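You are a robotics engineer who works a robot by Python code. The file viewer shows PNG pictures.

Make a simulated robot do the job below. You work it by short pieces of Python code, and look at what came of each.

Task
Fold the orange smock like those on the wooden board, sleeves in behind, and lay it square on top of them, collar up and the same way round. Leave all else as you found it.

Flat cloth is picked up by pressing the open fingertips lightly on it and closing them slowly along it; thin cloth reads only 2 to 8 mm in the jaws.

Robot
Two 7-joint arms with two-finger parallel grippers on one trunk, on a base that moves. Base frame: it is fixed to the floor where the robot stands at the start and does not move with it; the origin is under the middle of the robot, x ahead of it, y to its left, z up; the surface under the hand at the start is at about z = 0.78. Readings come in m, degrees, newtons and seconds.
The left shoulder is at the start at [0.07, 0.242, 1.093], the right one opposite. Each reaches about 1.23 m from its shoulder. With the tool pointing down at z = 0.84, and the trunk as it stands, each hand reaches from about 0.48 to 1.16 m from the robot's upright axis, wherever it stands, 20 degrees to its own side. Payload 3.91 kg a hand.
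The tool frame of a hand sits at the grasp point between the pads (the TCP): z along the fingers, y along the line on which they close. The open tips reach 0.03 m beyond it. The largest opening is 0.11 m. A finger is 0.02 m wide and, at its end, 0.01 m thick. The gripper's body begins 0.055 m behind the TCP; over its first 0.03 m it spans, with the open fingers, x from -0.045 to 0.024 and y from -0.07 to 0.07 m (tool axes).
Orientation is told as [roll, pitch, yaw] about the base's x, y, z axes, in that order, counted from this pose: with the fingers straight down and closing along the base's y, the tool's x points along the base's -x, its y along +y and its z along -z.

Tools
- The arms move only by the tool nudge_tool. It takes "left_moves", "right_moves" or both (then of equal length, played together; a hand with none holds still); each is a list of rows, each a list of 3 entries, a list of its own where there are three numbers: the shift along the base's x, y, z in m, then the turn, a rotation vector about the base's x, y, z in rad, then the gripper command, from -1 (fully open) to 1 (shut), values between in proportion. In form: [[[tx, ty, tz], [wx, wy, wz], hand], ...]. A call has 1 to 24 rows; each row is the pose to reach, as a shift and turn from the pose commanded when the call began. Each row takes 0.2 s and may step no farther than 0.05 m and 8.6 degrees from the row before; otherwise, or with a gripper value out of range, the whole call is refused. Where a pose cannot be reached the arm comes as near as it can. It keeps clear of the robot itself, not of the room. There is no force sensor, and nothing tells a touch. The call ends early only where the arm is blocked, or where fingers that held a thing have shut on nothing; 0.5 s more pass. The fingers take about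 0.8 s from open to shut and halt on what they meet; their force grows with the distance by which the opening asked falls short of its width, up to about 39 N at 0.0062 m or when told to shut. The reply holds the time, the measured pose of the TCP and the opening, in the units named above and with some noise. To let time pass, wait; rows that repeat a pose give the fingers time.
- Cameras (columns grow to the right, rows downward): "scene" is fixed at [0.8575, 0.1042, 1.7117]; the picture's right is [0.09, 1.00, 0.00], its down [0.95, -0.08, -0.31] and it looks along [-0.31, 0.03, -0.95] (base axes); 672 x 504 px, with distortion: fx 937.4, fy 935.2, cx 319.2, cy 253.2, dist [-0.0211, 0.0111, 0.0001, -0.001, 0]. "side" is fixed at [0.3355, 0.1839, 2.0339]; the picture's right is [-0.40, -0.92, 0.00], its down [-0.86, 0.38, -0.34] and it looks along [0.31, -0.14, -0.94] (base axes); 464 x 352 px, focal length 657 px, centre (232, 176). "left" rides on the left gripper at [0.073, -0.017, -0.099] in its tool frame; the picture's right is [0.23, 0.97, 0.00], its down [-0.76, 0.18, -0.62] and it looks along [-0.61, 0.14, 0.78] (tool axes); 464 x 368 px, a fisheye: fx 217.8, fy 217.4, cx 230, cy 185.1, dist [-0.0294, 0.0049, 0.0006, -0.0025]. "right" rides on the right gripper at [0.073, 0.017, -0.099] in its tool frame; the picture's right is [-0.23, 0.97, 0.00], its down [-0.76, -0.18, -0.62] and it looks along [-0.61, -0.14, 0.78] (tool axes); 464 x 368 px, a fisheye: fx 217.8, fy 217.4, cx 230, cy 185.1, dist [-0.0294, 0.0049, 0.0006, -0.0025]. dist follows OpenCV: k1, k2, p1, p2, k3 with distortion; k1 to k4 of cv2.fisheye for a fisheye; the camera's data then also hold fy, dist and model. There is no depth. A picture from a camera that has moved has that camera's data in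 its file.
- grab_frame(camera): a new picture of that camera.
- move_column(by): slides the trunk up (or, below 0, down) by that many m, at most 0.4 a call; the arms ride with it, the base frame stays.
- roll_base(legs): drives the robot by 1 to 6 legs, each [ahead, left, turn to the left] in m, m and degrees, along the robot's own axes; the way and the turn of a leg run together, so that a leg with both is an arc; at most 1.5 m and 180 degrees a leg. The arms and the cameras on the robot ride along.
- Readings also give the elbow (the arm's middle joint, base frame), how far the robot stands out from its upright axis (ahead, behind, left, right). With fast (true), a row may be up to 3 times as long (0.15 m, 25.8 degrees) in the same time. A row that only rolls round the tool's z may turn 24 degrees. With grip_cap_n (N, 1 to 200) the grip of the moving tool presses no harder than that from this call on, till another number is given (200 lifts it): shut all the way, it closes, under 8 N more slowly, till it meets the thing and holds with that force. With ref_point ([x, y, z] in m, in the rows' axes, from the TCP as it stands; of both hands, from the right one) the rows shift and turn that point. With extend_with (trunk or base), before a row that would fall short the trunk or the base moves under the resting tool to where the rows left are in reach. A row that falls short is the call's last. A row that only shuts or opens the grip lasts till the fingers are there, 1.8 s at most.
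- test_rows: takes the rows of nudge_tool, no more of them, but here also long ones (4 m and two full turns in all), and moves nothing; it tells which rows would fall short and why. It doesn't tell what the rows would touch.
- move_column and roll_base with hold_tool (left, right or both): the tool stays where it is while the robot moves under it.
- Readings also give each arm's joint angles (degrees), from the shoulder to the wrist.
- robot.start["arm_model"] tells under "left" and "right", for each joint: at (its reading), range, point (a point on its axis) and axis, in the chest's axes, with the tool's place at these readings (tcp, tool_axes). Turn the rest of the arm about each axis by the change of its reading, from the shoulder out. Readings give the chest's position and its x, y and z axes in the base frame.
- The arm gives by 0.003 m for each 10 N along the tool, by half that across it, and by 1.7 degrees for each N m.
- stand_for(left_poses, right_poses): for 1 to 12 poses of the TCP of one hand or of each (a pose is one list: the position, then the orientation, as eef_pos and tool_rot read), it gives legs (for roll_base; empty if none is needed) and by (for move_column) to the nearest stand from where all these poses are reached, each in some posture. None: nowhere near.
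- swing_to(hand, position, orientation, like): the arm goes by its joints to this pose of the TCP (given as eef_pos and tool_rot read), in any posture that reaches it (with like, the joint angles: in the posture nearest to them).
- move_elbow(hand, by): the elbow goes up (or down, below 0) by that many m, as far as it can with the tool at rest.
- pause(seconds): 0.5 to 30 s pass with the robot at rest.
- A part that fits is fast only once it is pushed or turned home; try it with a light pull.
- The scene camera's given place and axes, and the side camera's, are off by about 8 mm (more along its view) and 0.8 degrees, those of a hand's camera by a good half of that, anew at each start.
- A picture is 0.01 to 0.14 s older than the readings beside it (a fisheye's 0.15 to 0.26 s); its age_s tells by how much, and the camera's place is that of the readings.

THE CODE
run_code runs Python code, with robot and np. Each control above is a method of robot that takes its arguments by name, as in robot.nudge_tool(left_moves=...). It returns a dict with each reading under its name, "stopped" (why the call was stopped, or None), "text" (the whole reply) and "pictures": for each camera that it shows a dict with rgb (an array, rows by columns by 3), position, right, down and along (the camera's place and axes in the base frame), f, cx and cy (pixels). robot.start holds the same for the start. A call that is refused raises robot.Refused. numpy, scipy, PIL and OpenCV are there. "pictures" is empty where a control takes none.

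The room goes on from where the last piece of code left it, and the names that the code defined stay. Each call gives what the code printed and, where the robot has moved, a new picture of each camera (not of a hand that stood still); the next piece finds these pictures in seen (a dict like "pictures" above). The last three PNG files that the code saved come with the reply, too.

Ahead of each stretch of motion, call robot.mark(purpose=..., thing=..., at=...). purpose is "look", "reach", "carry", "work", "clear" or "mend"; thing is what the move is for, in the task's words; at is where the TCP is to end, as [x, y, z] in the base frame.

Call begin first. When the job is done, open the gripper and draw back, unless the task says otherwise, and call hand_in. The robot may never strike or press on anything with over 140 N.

Request:
begin()

```text
The code runs in /workdir/runs/start0.
clock: 0.0
left_eef_pos: [0.615, 0.4623, 0.9806]
left_tool_rot: [0.0, 0.1, 0.0]
left_grip_width: 0.11
left_joint angles: [89.9, 78.3, -79.9, 120.3, 94.7, -98.4, 42.2]
left_elbow: [0.215, 0.765, 1.099]
right_eef_pos: [0.8651, -0.1955, 0.9638]
right_tool_rot: [-0.1, 0.0, 0.0]
right_grip_width: 0.11
right_joint angles: [90.5, 39.3, -83.4, 89.9, 90.1, -96.6, 50.6]
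right_elbow: [0.512, -0.557, 1.101]
trunk travel left (down, up): [-0.538, 0.402]
robot x, y, heading: [-0.0005, -0.0007, 0.1]
stands out: [0.92, 0.27, 0.85, 0.64]
chest position: [0.0097, 0.0021, 1.0919]
chest axes: [[1.0, -0.0002, -0.0089], [0.0001, 1.0, -0.0019], [0.0089, 0.0019, 1.0]]
at 0 s; pictures: scene, right, left, side
```

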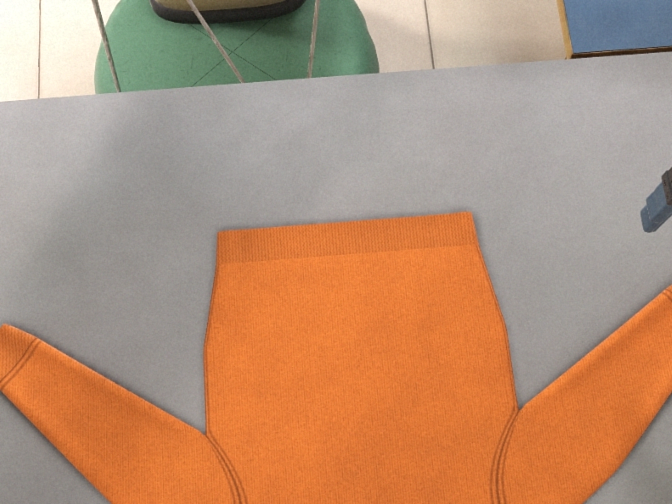

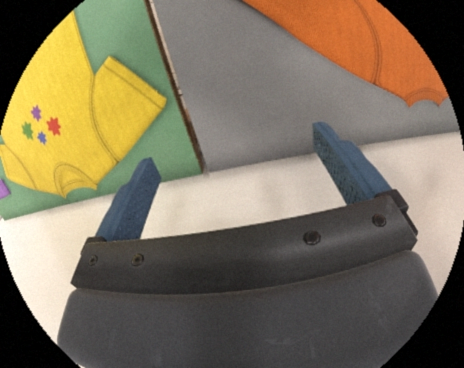

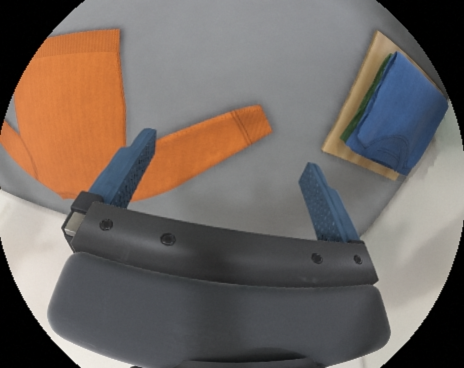

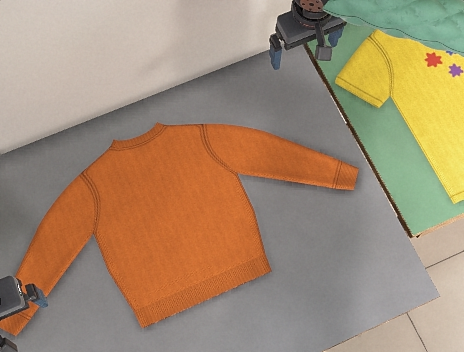

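```python
import numpy as np, cv2, os
from PIL import Image
print(os.getcwd())
st=robot.start
print([k for k in st.keys()])
for n,p in st['pictures'].items():
    print(n,{k:(v if k!='rgb' else v.shape) for k,v in p.items()})
print(st['arm_model'])
def save(p,name,s=3,crop=None):
    im=p['rgb'] if isinstance(p,dict) else p
    if crop: im=im[crop[1]:crop[3],crop[0]:crop[2]]
    im=cv2.resize(im,None,fx=s,fy=s,interpolation=cv2.INTER_CUBIC)
    Image.fromarray(im).save(name)
save(st['pictures']['left'],'a.png',3)
save(st['pictures']['side'],'b.png',3)
save(st['pictures']['scene'],'c.png',2)
```

```text
/workdir/runs/start0
['stopped', 'text', 'clock', 'left_eef_pos', 'left_tool_rot', 'left_grip_width', 'left_joint angles', 'left_elbow', 'right_eef_pos', 'right_tool_rot', 'right_grip_width', 'right_joint angles', 'right_elbow', 'trunk travel left (down, up)', 'robot x, y, heading', 'stands out', 'chest position', 'chest axes', 'pictures', 'arm_model']
scene {'position': array([0.8575, 0.1042, 1.7117]), 'right': array([0.0887, 0.9961, 0.    ]), 'down': array([ 0.9469, -0.0843, -0.3103]), 'along': array([-0.3091,  0.0275, -0.9506]), 'f': 937.4, 'cx': 319.2, 'cy': 253.2, 'fy': 935.2, 'dist': array([-0.0211,  0.0111,  0.0001, -0.001 ,  0.    ]), 'model': 'radial', 'age_s': 0.085, 'rgb': (504, 672, 3)}
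right {'position': array([ 0.7923, -0.1787,  1.0623]), 'right': array([ 0.2277,  0.9737, -0.0022]), 'down': array([ 0.7615, -0.1767,  0.6236]), 'along': array([ 0.6069, -0.1437, -0.7817]), 'f': 217.8, 'cx': 230.0, 'cy': 185.1, 'fy': 217.4, 'dist': array([-0.0294,  0.0049,  0.0006, -0.0025]), 'model': 'fisheye', 'age_s': 0.204, 'rgb': (368, 464, 3)}
left {'position': array([0.5411, 0.4448, 1.0794]), 'right': array([-2.264e-01,  9.740e-01, -6.000e-04]), 'down': array([0.7621, 0.1776, 0.6227]), 'along': array([ 0.6067,  0.1405, -0.7825]), 'f': 217.8, 'cx': 230.0, 'cy': 185.1, 'fy': 217.4, 'dist': array([-0.0294,  0.0049,  0.0006, -0.0025]), 'model': 'fisheye', 'age_s': 0.214, 'rgb': (368, 464, 3)}
side {'position': array([0.3355, 0.1839, 2.0339]), 'right': array([-0.4021, -0.9156,  0.    ]), 'down': array([-0.8621,  0.3786, -0.3367]), 'along': array([ 0.3083, -0.1354, -0.9416]), 'f': 656.8, 'cx': 232.0, 'cy': 176.0, 'age_s': 0.129, 'rgb': (352, 464, 3)}
{'left': {'at': [89.92, 78.32, -79.87, 120.26, 94.7, -98.42, 42.23], 'range': [[-66.0, 170.0], [-23.0, 147.0], [-147.0, 147.0], [2.0, 144.0], [-164.0, 164.0], [-115.0, 115.0], [-172.0, 172.0]], 'point': [[0.0602, 0.1538, 0.0016], [0.0602, 0.2404, 0.0018], [0.0931, 0.3993, 0.0023], [0.2054, 0.7626, 0.0104], [0.3465, 0.6839, 0.0388], [0.5941, 0.4579, 0.0918], [0.595, 0.4581, 0.0369]], 'axis': [[0.0, -1.0, -0.0019], [-0.0075, -0.0019, 1.0], [-0.2024, -0.9793, -0.0034], [0.1796, -0.0337, -0.9832], [-0.7296, 0.6658, -0.1561], [-0.6724, -0.7401, -0.0142], [-0.0168, -0.0039, 0.9999]], 'slides': [False, False, False, False, False, False, False], 'tcp': [0.5973, 0.4586, -0.0981], 'tool_axes': [[-0.9999, 0.0005, -0.0168], [0.0005, 1.0, 0.0039], [0.0168, 0.0039, -0.9999]]}, 'right': {'at': [90.53, 39.32, -83.39, 89.86, 90.06, -96.63, 50.56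], 'range': [[-66.0, 170.0], [-23.0, 147.0], [-147.0, 147.0], [2.0, 144.0], [-164.0, 164.0], [-115.0, 115.0], [-172.0, 172.0]], 'point': [[0.0603, -0.158, 0.001], [0.0603, -0.2446, 0.0008], [0.1857, -0.3474, 0.0029], [0.5018, -0.5588, 0.0125], [0.631, -0.4599, 0.0335], [0.8446, -0.1997, 0.077], [0.8455, -0.1995, 0.022]], 'axis': [[0.0, -1.0, -0.0019], [0.0182, 0.0019, -0.9998], [0.7735, -0.6337, 0.0129], [-0.0911, -0.091, 0.9917], [0.6291, 0.7667, 0.1281], [0.772, -0.6355, 0.0116], [0.0171, 0.0026, -0.9999]], 'slides': [False, False, False, False, False, False, False], 'tcp': [0.8478, -0.1992, -0.113], 'tool_axes': [[-0.9999, 0.0003, -0.0171], [0.0003, 1.0, 0.0026], [0.0171, 0.0026, -0.9999]]}}
at 0 s; pictures: a.png, b.png, c.png
```

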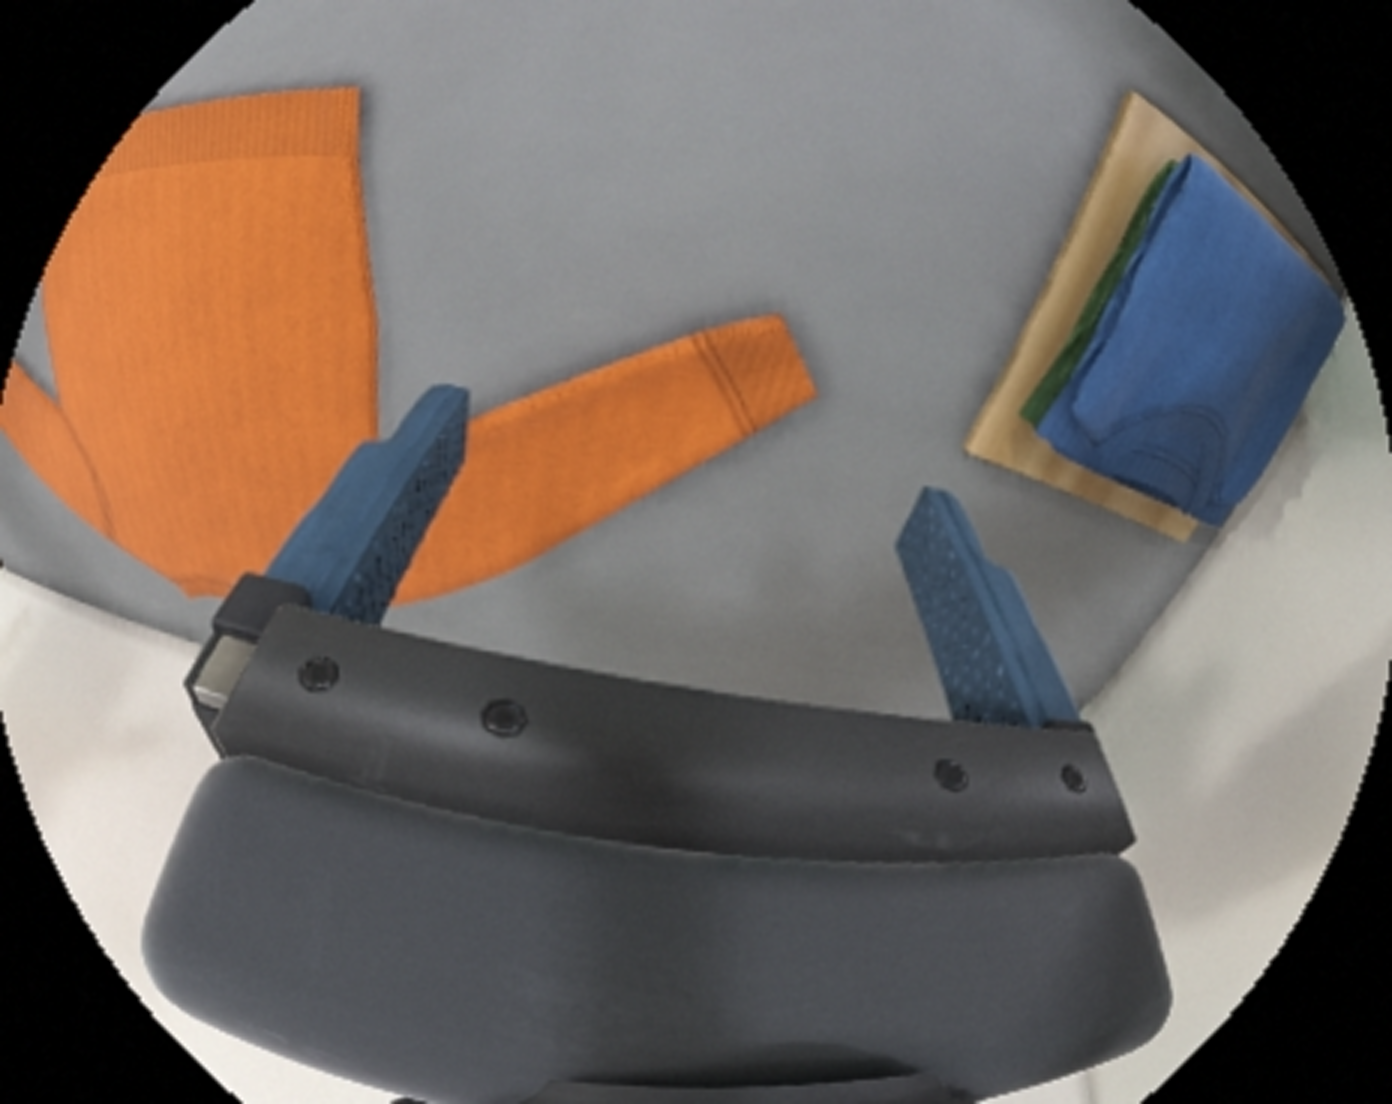

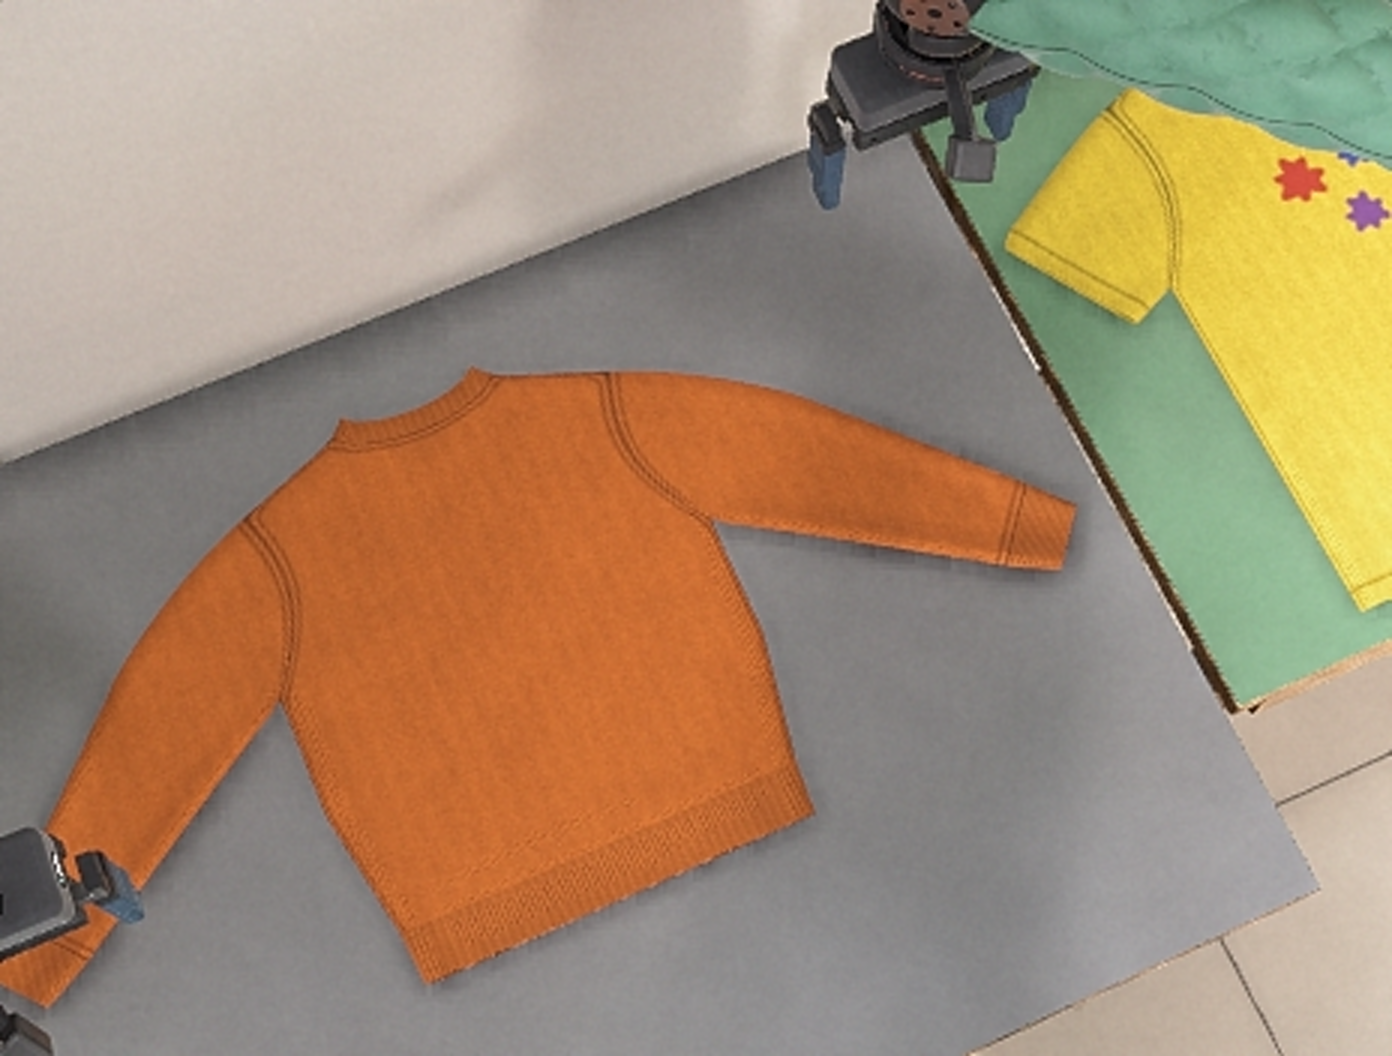

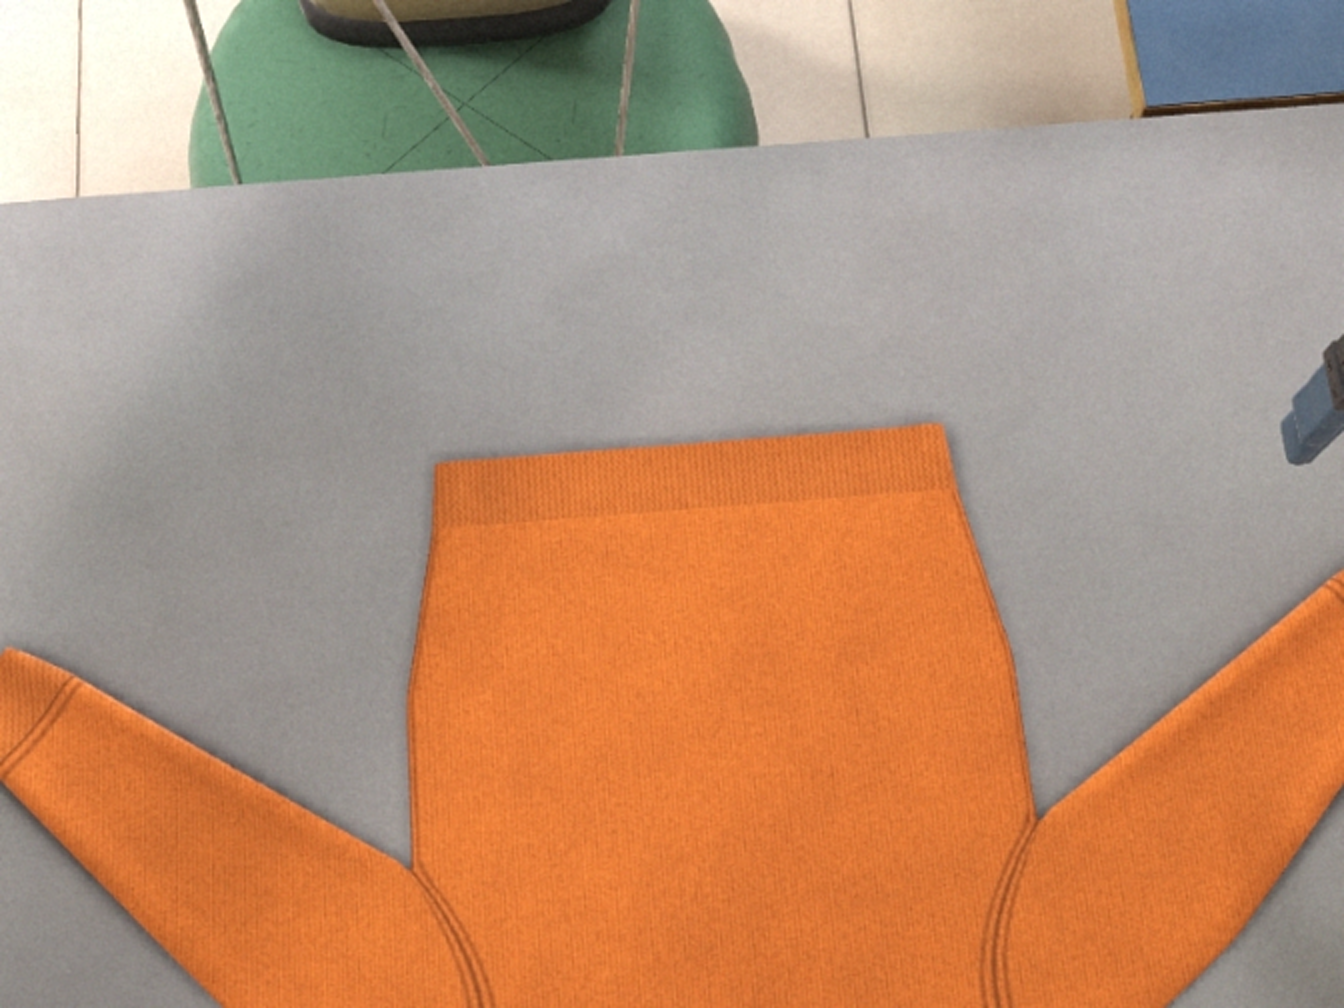

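```python
def proj(p,P):
    P=np.asarray(P,float); d=P-p['position']
    x=d@p['right']; y=d@p['down']; z=d@p['along']
    fx=p['f']; fy=p.get('fy',fx); m=p.get('model',None)
    if m=='fisheye':
        r=np.hypot(x,y); th=np.arctan2(r,z); k=p['dist']
        td=th*(1+k[0]*th**2+k[1]*th**4+k[2]*th**6+k[3]*th**8)
        s=td/np.maximum(r,1e-9); u=x*s; v=y*s
        bad=th>1.35
    else:
        u=x/z; v=y/z; bad=z<=0
        if m=='radial':
            k1,k2,p1,p2,k3=p['dist']; r2=u*u+v*v; c=1+k1*r2+k2*r2**2+k3*r2**3
            u,v=u*c+2*p1*u*v+p2*(r2+2*u*u), v*c+p1*(r2+2*v*v)+2*p2*u*v
    o=np.stack([fx*u+p['cx'],fy*v+p['cy']],-1)
    o[bad]=-1000
    return o
def ray(p,uv):
    fx=p['f']; fy=p.get('fy',fx); m=p.get('model',None)
    K=np.array([[fx,0,p['cx']],[0,fy,p['cy']],[0,0,1.]])
    uv=np.array(uv,float)
    if m=='fisheye':
        a=np.array([(uv[0]-p['cx'])/fx,(uv[1]-p['cy'])/fy]); td=np.linalg.norm(a); th=td;k=p['dist']
        for _ in range(30): th=td/(1+k[0]*th**2+k[1]*th**4+k[2]*th**6+k[3]*th**8)
        c=np.array([*(a/max(td,1e-9)*np.sin(th)),np.cos(th)])
    else:
        q=cv2.undistortPoints(uv.reshape(1,1,2),K,np.array(p['dist']) if m=='radial' else None).ravel()
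        c=np.array([q[0],q[1],1.])
    d=c[0]*p['right']+c[1]*p['down']+c[2]*p['along']
    return d/np.linalg.norm(d)
def onz(p,uv,z):
    d=ray(p,uv); return p['position']+d*(z-p['position'][2])/d[2]
def tri(obs):
    A=np.zeros((3,3));b=np.zeros(3)
    for p,uv in obs:
        d=ray(p,uv); M=np.eye(3)-np.outer(d,d); A+=M;b+=M@p['position']
    X=np.linalg.solve(A,b)
    return X,[np.round(proj(p,X[None])[0]-uv,1) for p,uv in obs]
from PIL import ImageDraw
def top(p,z,xr=(0.25,1.05),yr=(-0.45,1.0),res=0.001,grid=0.05,name=None):
    # picture: up = +x, left = +y
    xs=np.arange(xr[1],xr[0],-res); ys=np.arange(yr[1],yr[0],-res)
    X,Y=np.meshgrid(xs,ys,indexing='ij'); P=np.stack([X,Y,np.full_like(X,z)],-1)
    uv=proj(p,P.reshape(-1,3)).reshape(*X.shape,2).astype(np.float32)
    im=cv2.remap(p['rgb'],uv[...,0],uv[...,1],cv2.INTER_CUBIC)
    if grid:
        I=Image.fromarray(im); D=ImageDraw.Draw(I,'RGBA')
        for x in np.arange(np.ceil(xr[0]/grid)*grid,xr[1],grid):
            r=(xr[1]-x)/res; D.line([(0,r),(im.shape[1],r)],fill=(255,255,255,70)); D.text((2,r-11),'%.2f'%x,fill=(0,255,255,255))
        for y in np.arange(np.ceil(yr[0]/grid)*grid,yr[1],grid):
            c=(yr[1]-y)/res; D.line([(c,0),(c,im.shape[0])],fill=(255,255,255,70)); D.text((c+2,2),'%.2f'%y,fill=(0,255,255,255))
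        im=np.array(I)
    if name: Image.fromarray(im).save(name)
    return im
P0=st['pictures']
feat={'hemR':{'scene':(218,231.5),'side':(271.5,271),'left':None},
 'hemL':{'scene':(471.5,211.5),'side':(143,327.5),'left':(119.5,29)},
 'pitR':{'scene':(206.5,434),'side':(238,174)},
 'pitL':{'scene':(518,410),'side':(94,234)},
 'cuffRin':{'scene':(3.5,324.5),'side':(353.5,190)},
 'cuffLin':{'side':(16,336),'left':(260,104.5)}}
for n,o in feat.items():
    ob=[(P0[c],uv) for c,uv in o.items() if uv]
    print(n,tri(ob),[onz(p,uv,0.78).round(3) for p,uv in ob])
top(P0['side'],0.78,name='a.png');top(P0['left'],0.78,name='b.png');top(P0['scene'],0.78,name='c.png')
```

```text
hemR (array([0.53242231, 0.02335095, 0.81407681]), [array([-6.5, -0.4]), array([-3.3,  1.1])]) [array([0.521, 0.027, 0.78 ]), array([0.537, 0.012, 0.78 ])]
hemL (array([0.5340813 , 0.28737356, 0.79258177]), [array([-5.2,  6.9]), array([-5.3,  2.9]), array([-3.6, -3.1])]) [array([0.522, 0.296, 0.78 ]), array([0.537, 0.277, 0.78 ]), array([0.539, 0.287, 0.78 ])]
pitR (array([0.73517058, 0.00152754, 0.81150857]), [array([-6.3, -0.2]), array([-2.8,  1. ])]) [array([0.732, 0.004, 0.78 ]), array([ 0.745, -0.009,  0.78 ])]
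pitL (array([0.73768131, 0.30292284, 0.80510434]), [array([-5. , -0.8]), array([-2.6,  0.2])]) [array([0.736, 0.313, 0.78 ]), array([0.744, 0.301, 0.78 ])]
cuffRin (array([ 0.61180635, -0.19128775,  0.81546428]), [array([-6. ,  0.1]), array([-2.5,  1.4])]) [array([ 0.602, -0.197,  0.78 ]), array([ 0.62 , -0.208,  0.78 ])]
cuffLin (array([0.63184862, 0.51504329, 0.72923485]), [array([-1.6, -0.7]), array([-0.9, -1.7])]) [array([0.618, 0.5  , 0.78 ]), array([0.621, 0.507, 0.78 ])]
at 0 s; pictures: a.png, b.png, c.png
```

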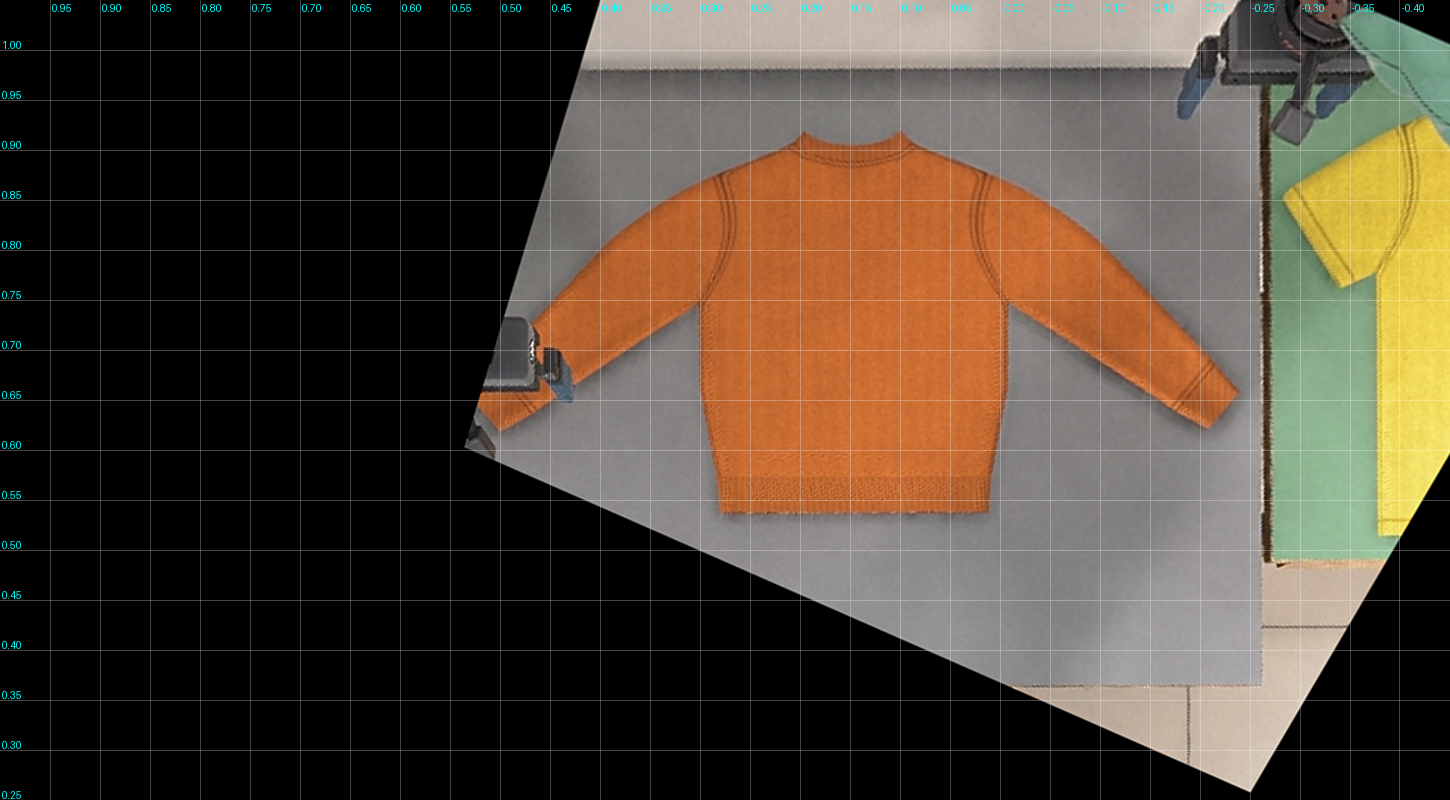

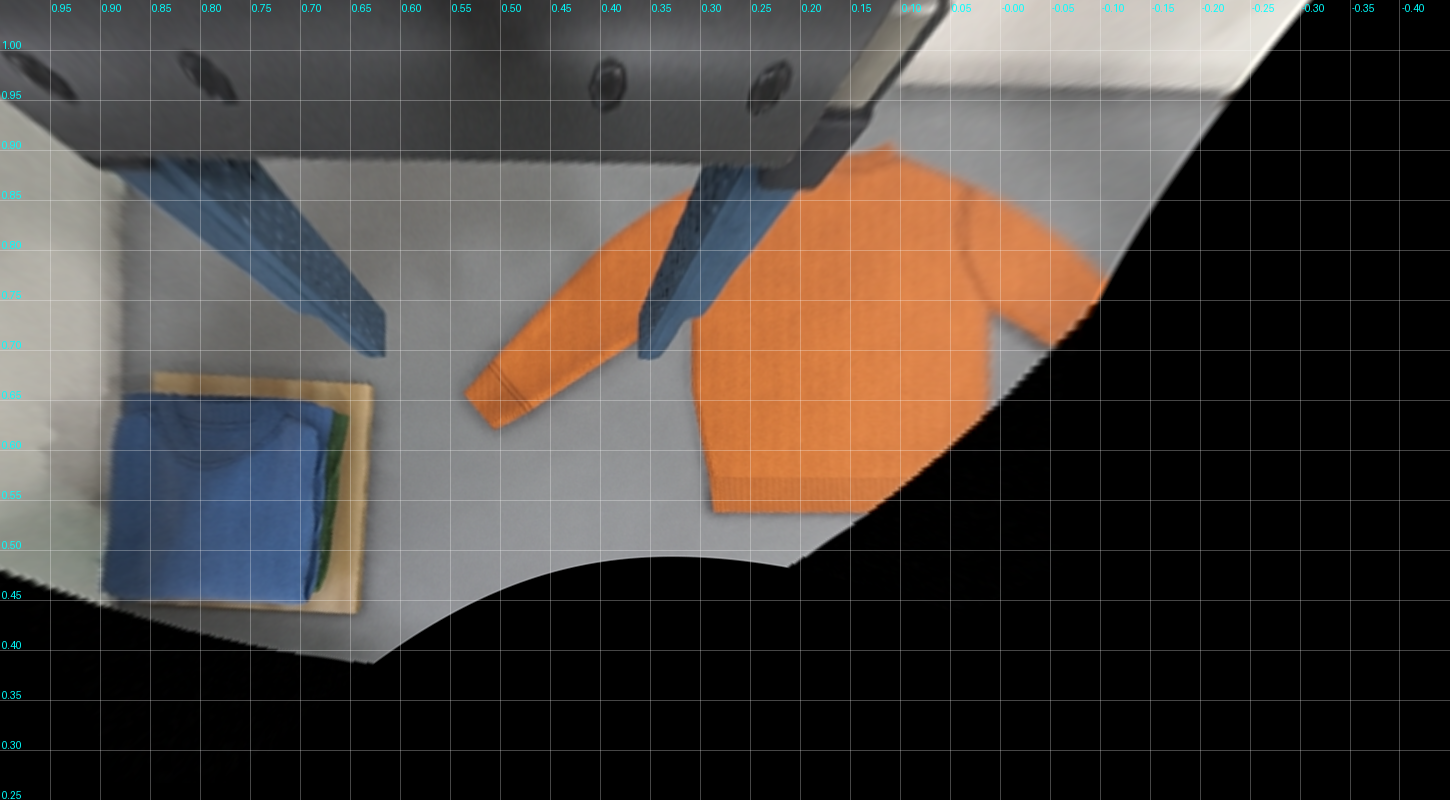

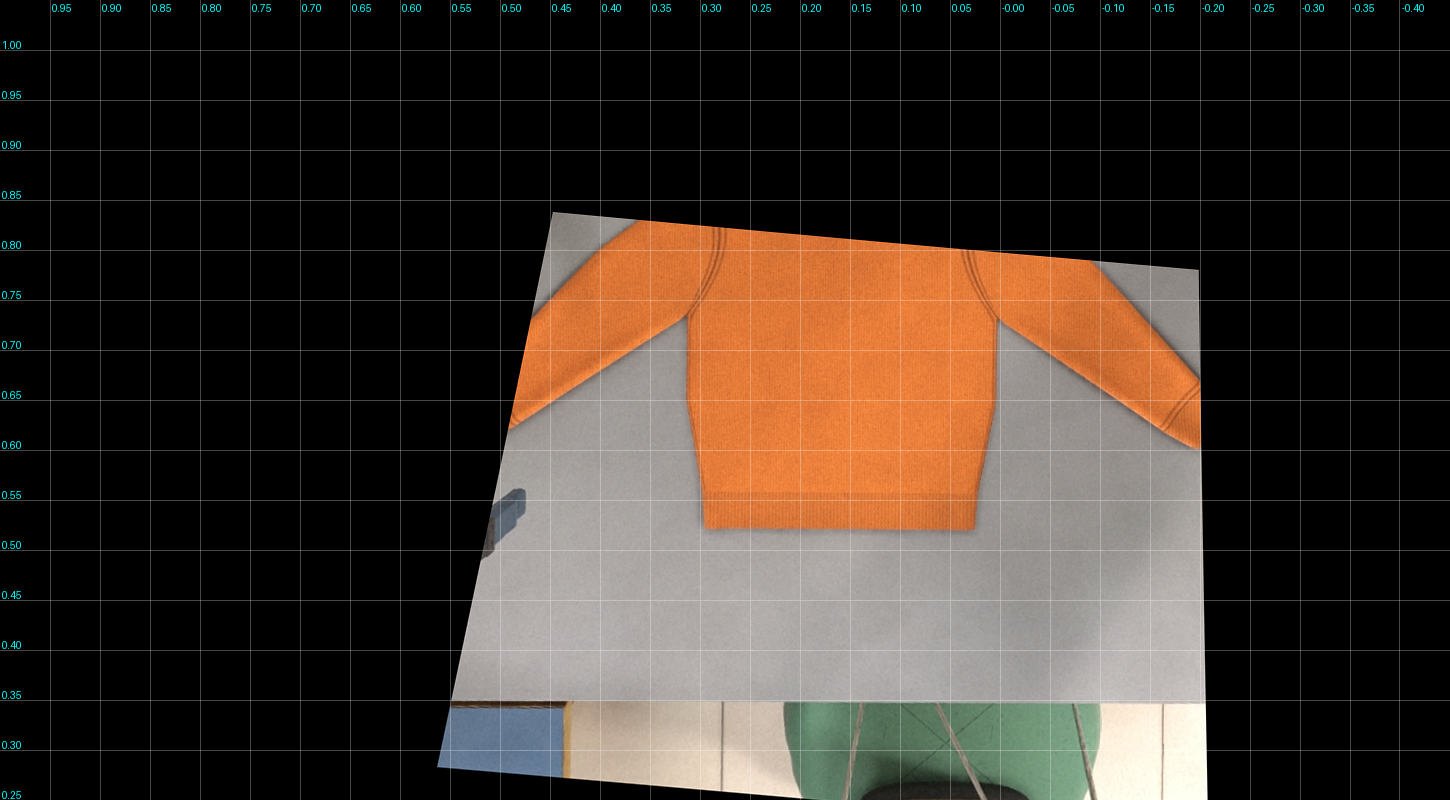

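```python
def grab(cam,n=1):
    ps=[robot.grab_frame(camera=cam)['pictures'][cam] for _ in range(n)]
    p=dict(ps[-1]); p['rgb']=np.mean([q['rgb'] for q in ps],0).round().astype(np.uint8)
    for k in ('position','right','down','along'): p[k]=np.mean([q[k] for q in ps],0)
    return p
A0={c:grab(c,8) for c in ('left','right','scene','side')}
im=A0['left']['rgb'].astype(float)
im=np.clip((im/255)**0.8*300,0,255).astype(np.uint8)
save(im,'a.png',7,(300,15,464,195))
q=dict(A0['left']);q['rgb']=im
top(q,0.815,xr=(0.40,0.70),yr=(0.58,0.90),res=0.0003,grid=0.02,name='b.png')
save(A0['right'],'c.png',3)
r=robot.test_rows(left_moves=[[[0.035,0.04,-0.15],[0,0,-0.8],0]])
print(r)
```

```text
{'stopped': None, 'text': 'every row is in reach', 'every row is in reach': '', 'pictures': {}}
at 0 s; pictures: scene, side, a.png, b.png, c.png
```

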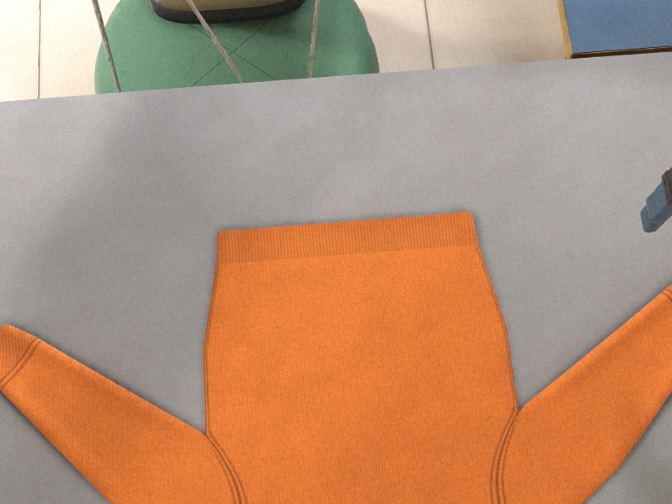

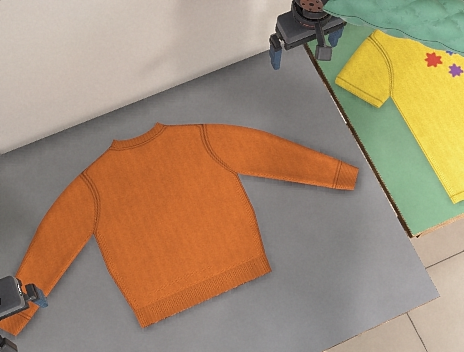

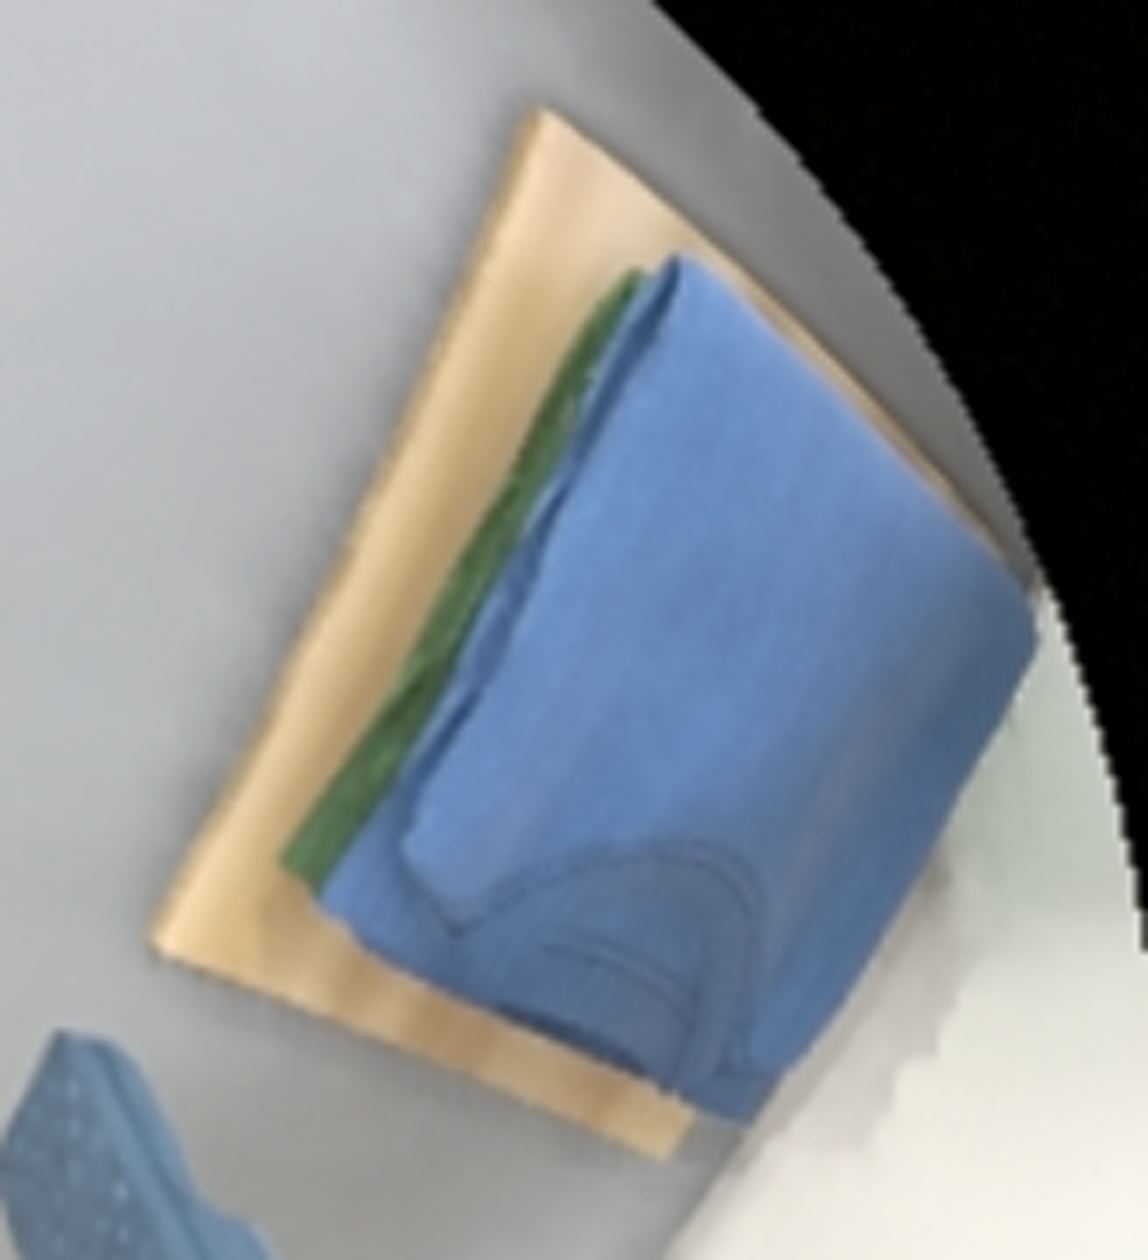

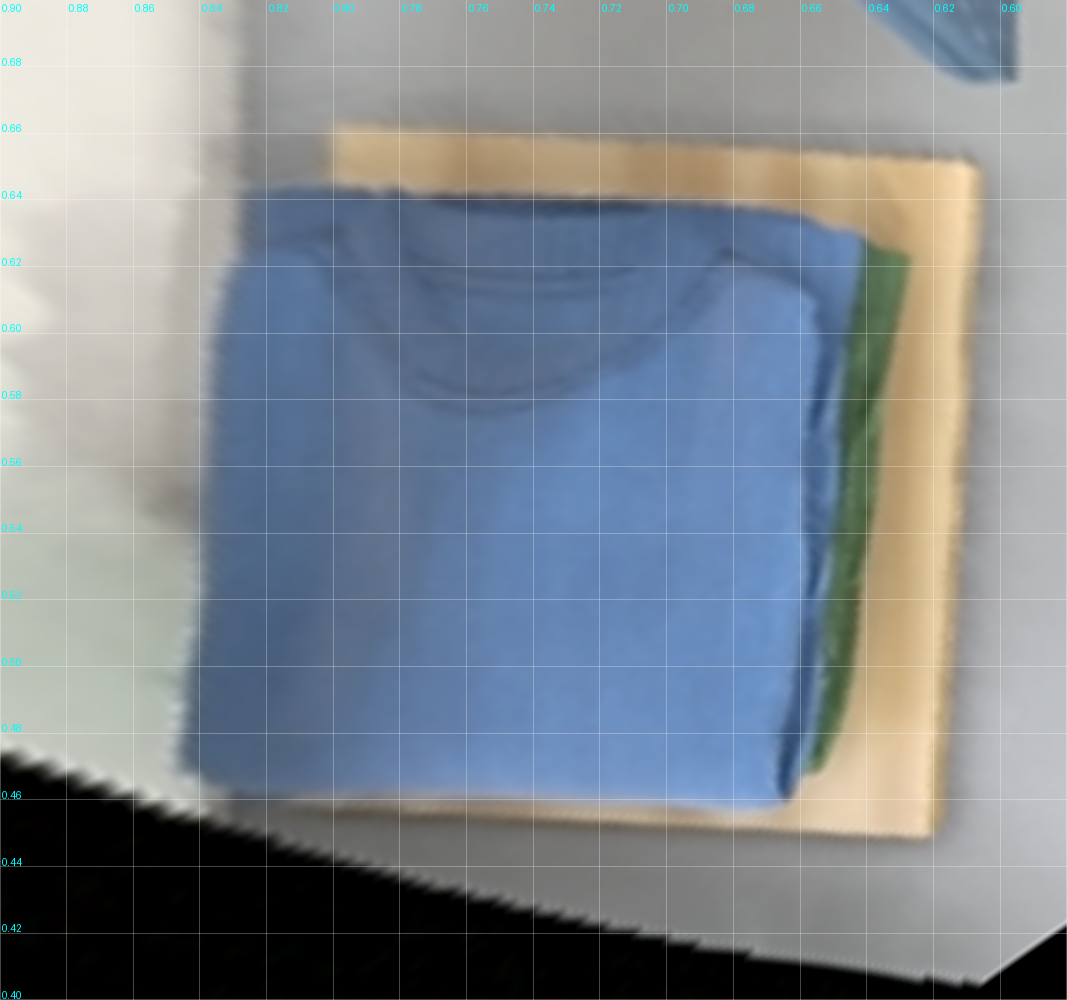

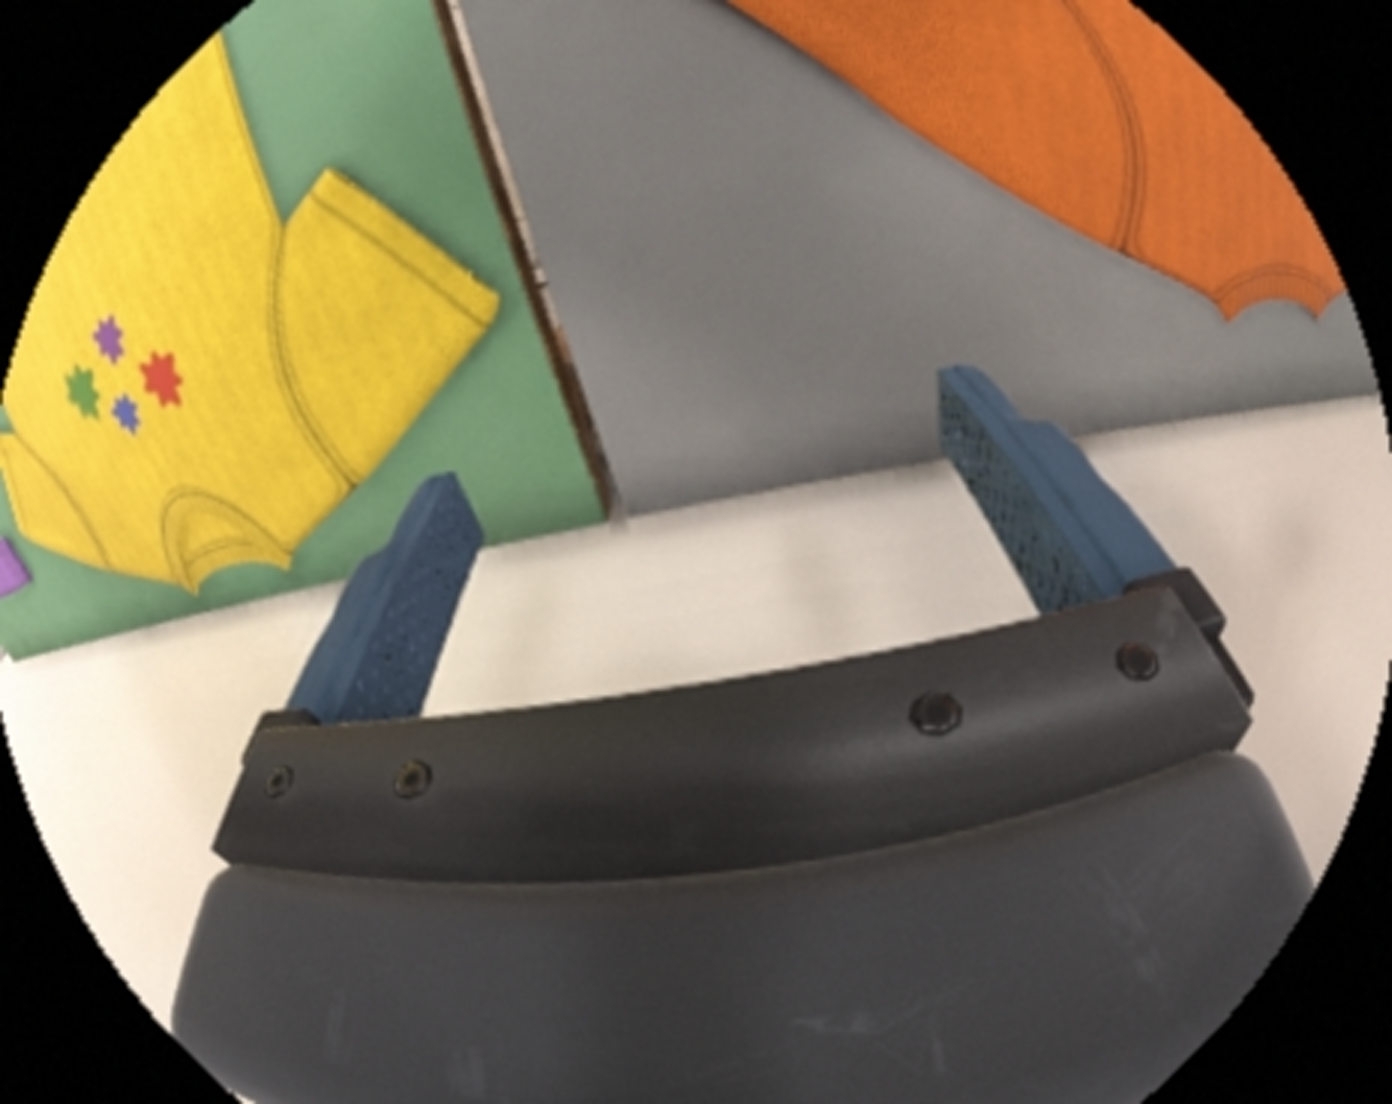

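```python
from scipy.spatial.transform import Rotation as Rot, Slerp
from scipy.interpolate import PchipInterpolator
R0=Rot.from_matrix(np.diag([-1.,1,-1]))
def Rof(rpy): return Rot.from_euler('xyz',rpy,degrees=True)*R0
def RL(yaw,phi=0,th=0): return Rot.from_euler('y',th,degrees=True)*Rot.from_euler('x',phi,degrees=True)*Rot.from_euler('z',yaw,degrees=True)*R0
TIP=np.array([0,0,0.03])
# commanded state: tip point, rotation, opening
cmd={}
for h in ('left','right'):
    R=Rof(st[h+'_tool_rot']); cmd[h]=(np.array(st[h+'_eef_pos'])+R.apply(TIP),R,0.11)
def tcp(s): return s[0]-s[1].apply(TIP)
def gval(w): return float(np.clip(1-2*w/0.11,-1,1))
def rows_of(h,seq,base=None):
    b=base or cmd[h]
    return [[(tcp(s)-tcp(b)).tolist(),(s[1]*b[1].inv()).as_rotvec().tolist(),gval(s[2])] for s in seq]
def ease(n,a=0.25):
    t=np.linspace(0,1,401); v=np.minimum(1,np.minimum(t,1-t)/a+0.12); s=np.cumsum(v); s=(s-s[0])/(s[-1]-s[0])
    return np.interp(np.arange(1,n+1)/n,t,s)
def path(keys,n,ts=None,a=0.25):
    # keys: list of (tip,R,w) including the start
    P=np.array([k[0] for k in keys],float); W=np.array([k[2] for k in keys],float)
    Rs=Rot.concatenate([k[1] for k in keys])
    if ts is None:
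        d=[max(np.linalg.norm(P[i+1]-P[i])/0.035,np.degrees((Rs[i+1]*Rs[i].inv()).magnitude())/7.5,1e-3) for i in range(len(keys)-1)]
        ts=np.r_[0,np.cumsum(d)]
    ts=np.array(ts,float); ts=ts/ts[-1]; u=np.clip(ease(n,a),0,1)
    p=PchipInterpolator(ts,P)(u); r=Slerp(ts,Rs)(u); w=np.interp(u,ts,W)
    return [(p[i],r[i],w[i]) for i in range(n)]
def steps(h,seq):
    q=[cmd[h]]+list(seq)
    return (round(max(np.linalg.norm(tcp(a)-tcp(b)) for a,b in zip(q,q[1:])),4),round(max(np.degrees((a[1]*b[1].inv()).magnitude()) for a,b in zip(q,q[1:])),2))
def meas(r,h):
    R=Rof(r[h+'_tool_rot']); return np.array(r[h+'_eef_pos'])+R.apply(TIP),R
def report(r):
    print('t',r['clock'],'stopped',r['stopped'],'out',r.get('stands out'),'chest',r.get('chest position'))
    for h in ('left','right'):
        p,R=meas(r,h)
        print(h,'tip',p.round(4),'err mm',((p-cmd[h][0])*1000).round(1),'rot err',np.degrees((R*cmd[h][1].inv()).as_rotvec()).round(1),'w',r[h+'_grip_width'],'elbow',r[h+'_elbow'],'q',r[h+'_joint angles'])
def test(left=None,right=None):
    kw={}
    if left: kw['left_moves']=rows_of('left',left)
    if right: kw['right_moves']=rows_of('right',right)
    return robot.test_rows(**kw)['text']
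last=None
def go(left=None,right=None,quiet=False,**kw):
    global last
    if left and right:
        n=max(len(left),len(right)); left=left+[left[-1]]*(n-len(left)); right=right+[right[-1]]*(n-len(right))
    if left: kw['left_moves']=rows_of('left',left)
    if right: kw['right_moves']=rows_of('right',right)
    r=robot.nudge_tool(**kw); last=r
    if left: cmd['left']=left[-1]
    if right: cmd['right']=right[-1]
    if not quiet: report(r)
    if r['stopped']: print(r['text'])
    return r
def mark(purpose,thing,s): robot.mark(purpose=purpose,thing=thing,at=[round(float(v),4) for v in tcp(s)])
V=lambda *a: np.array(a,float)
preL=(V(0.657,0.517,0.83),RL(-90,-25),0.042); preR=(V(0.655,-0.212,0.83),RL(90,25),0.042)
sl=path([cmd['left'],preL],16); sr=path([cmd['right'],preR],16)
print(steps('left',sl),steps('right',sr),test(sl,sr))
print(test(left=[preL,(V(0.657,0.505,0.78),RL(-90,-25),0.04),(V(0.657,0.31,0.92),RL(-90,20),0),(V(0.657,0.12,0.80),RL(-90,60),0)]))
print(test(right=[preR,(V(0.657,-0.2,0.78),RL(90,25),0.04),(V(0.657,0.0,0.92),RL(90,-20),0),(V(0.657,0.19,0.80),RL(90,-60),0)]))
for x in (0.55,0.86):
  for yaw in (-90,90):
    print('Lfold',x,yaw,'L:',test(left=[(V(x,0.28,0.78),RL(yaw,-40),0.04),(V(x,0.2,0.8),RL(yaw,50),0)]),'| R:',test(right=[(V(x,0.28,0.78),RL(yaw,-40),0.04),(V(x,0.2,0.8),RL(yaw,50),0)]))
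    print('Rfold',x,yaw,'L:',test(left=[(V(x,0.02,0.78),RL(yaw,40),0.04),(V(x,0.1,0.8),RL(yaw,-50),0)]),'| R:',test(right=[(V(x,0.02,0.78),RL(yaw,40),0.04),(V(x,0.1,0.8),RL(yaw,-50),0)]))
```

```text
(np.float64(0.0116), np.float64(7.19)) (np.float64(0.0188), np.float64(7.19)) every row is in reach
every row is in reach
every row is in reach
Lfold 0.55 -90 L: every row is in reach | R: right hand would fall short: row 1, 2 (row 1: the arm would meet the other arm; short by 0.06 m and 9.0 degrees; another posture of the arm reaches the last pose; with extend_with the robot looks for a place from which the rows are in reach)
Rfold 0.55 -90 L: every row is in reach | R: right hand would fall short: row 2 (row 2: joint 6, 7 at its end (1 is at the shoulder); short by 0.069 m and 55.0 degrees; another posture of the arm reaches the last pose; with extend_with the robot looks for a place from which the rows are in reach)
Lfold 0.55 90 L: left hand would fall short: row 2 (row 2: joint 6, 7 at its end (1 is at the shoulder); short by 0.026 m and 20.0 degrees; another posture of the arm reaches the last pose; with extend_with the robot looks for a place from which the rows are in reach) | R: right hand would fall short: row 1, 2 (row 1: the arm would meet the other arm; short by 0.075 m and 11.0 degrees; another posture of the arm reaches the last pose; with extend_with the robot looks for a place from which the rows are in reach)
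Rfold 0.55 90 L: left hand would fall short: row 1, 2 (row 1: joint 3, 7 at its end (1 is at the shoulder); short by 0.017 m and 4.0 degrees; another posture of the arm reaches the last pose; with extend_with the robot looks for a place from which the rows are in reach) | R: every row is in reach
Lfold 0.86 -90 L: every row is in reach | R: right hand would fall short: row 1 (row 1: joint 2, 6 at its end (1 is at the shoulder); short by 0.021 m and 4.0 degrees; another posture of the arm reaches the last pose; with extend_with the robot looks for a place from which the rows are in reach)
Rfold 0.86 -90 L: left hand would fall short: row 1, 2 (row 1: the arm would meet the other arm; short by 0.039 m and 7.0 degrees; another posture of the arm reaches the last pose; with extend_with the robot looks for a place from which the rows are in reach) | R: every row is in reach
Lfold 0.86 90 L: every row is in reach | R: right hand would fall short: row 1 (row 1: joint 2, 6 at its end (1 is at the shoulder); short by 0.03 m and 6.0 degrees; another posture of the arm reaches the last pose; with extend_with the robot looks for a place from which the rows are in reach)
Rfold 0.86 90 L: left hand would fall short: row 1, 2 (row 1: the arm would meet the other arm; short by 0.036 m and 6.0 degrees; another posture of the arm reaches the last pose; with extend_with the robot looks for a place from which the rows are in reach) | R: every row is in reach
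at 0 s; pictures: scene, side
```

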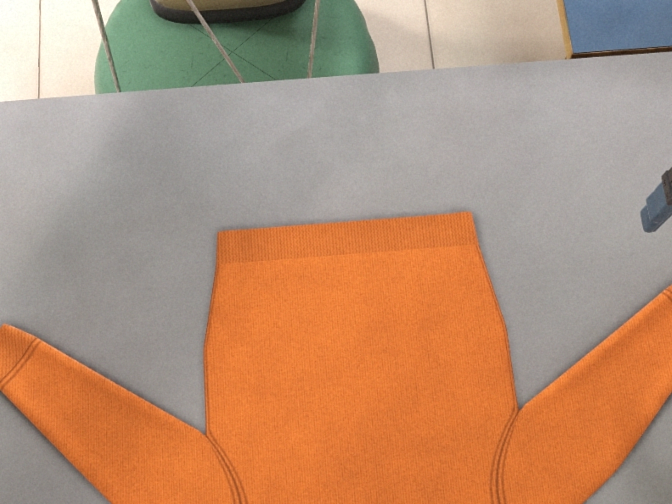

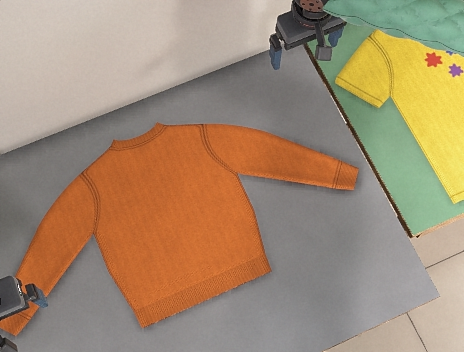

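```python
mark('reach','the cuffs of the orange smock',preL)
r=go(sl,sr)
A1={c:grab(c,4) for c in ('left','right','scene','side')}
save(A1['left'],'a.png',3);save(A1['right'],'b.png',3)
```

```text
t 4.4 stopped None out [0.72, 0.27, 0.85, 0.79] chest [0.0077, 0.0014, 1.0914]
left tip [0.6557 0.5165 0.8323] err mm [-1.3 -0.5  2.3] rot err [-0.2 -0.1  0.1] w 0.0431 elbow [0.177, 0.774, 1.074] q [78.0, 82.4, -82.7, 105.9, 110.6, -76.1, -70.2]
right tip [ 0.6532 -0.2133  0.8312] err mm [-1.8 -1.3  1.2] rot err [ 0. -0. -0.] w 0.043 elbow [0.343, -0.706, 1.022] q [73.9, 62.5, -77.5, 120.4, 96.6, -71.0, -35.2]
at 4 s; pictures: scene, right, left, side, a.png, b.png
```

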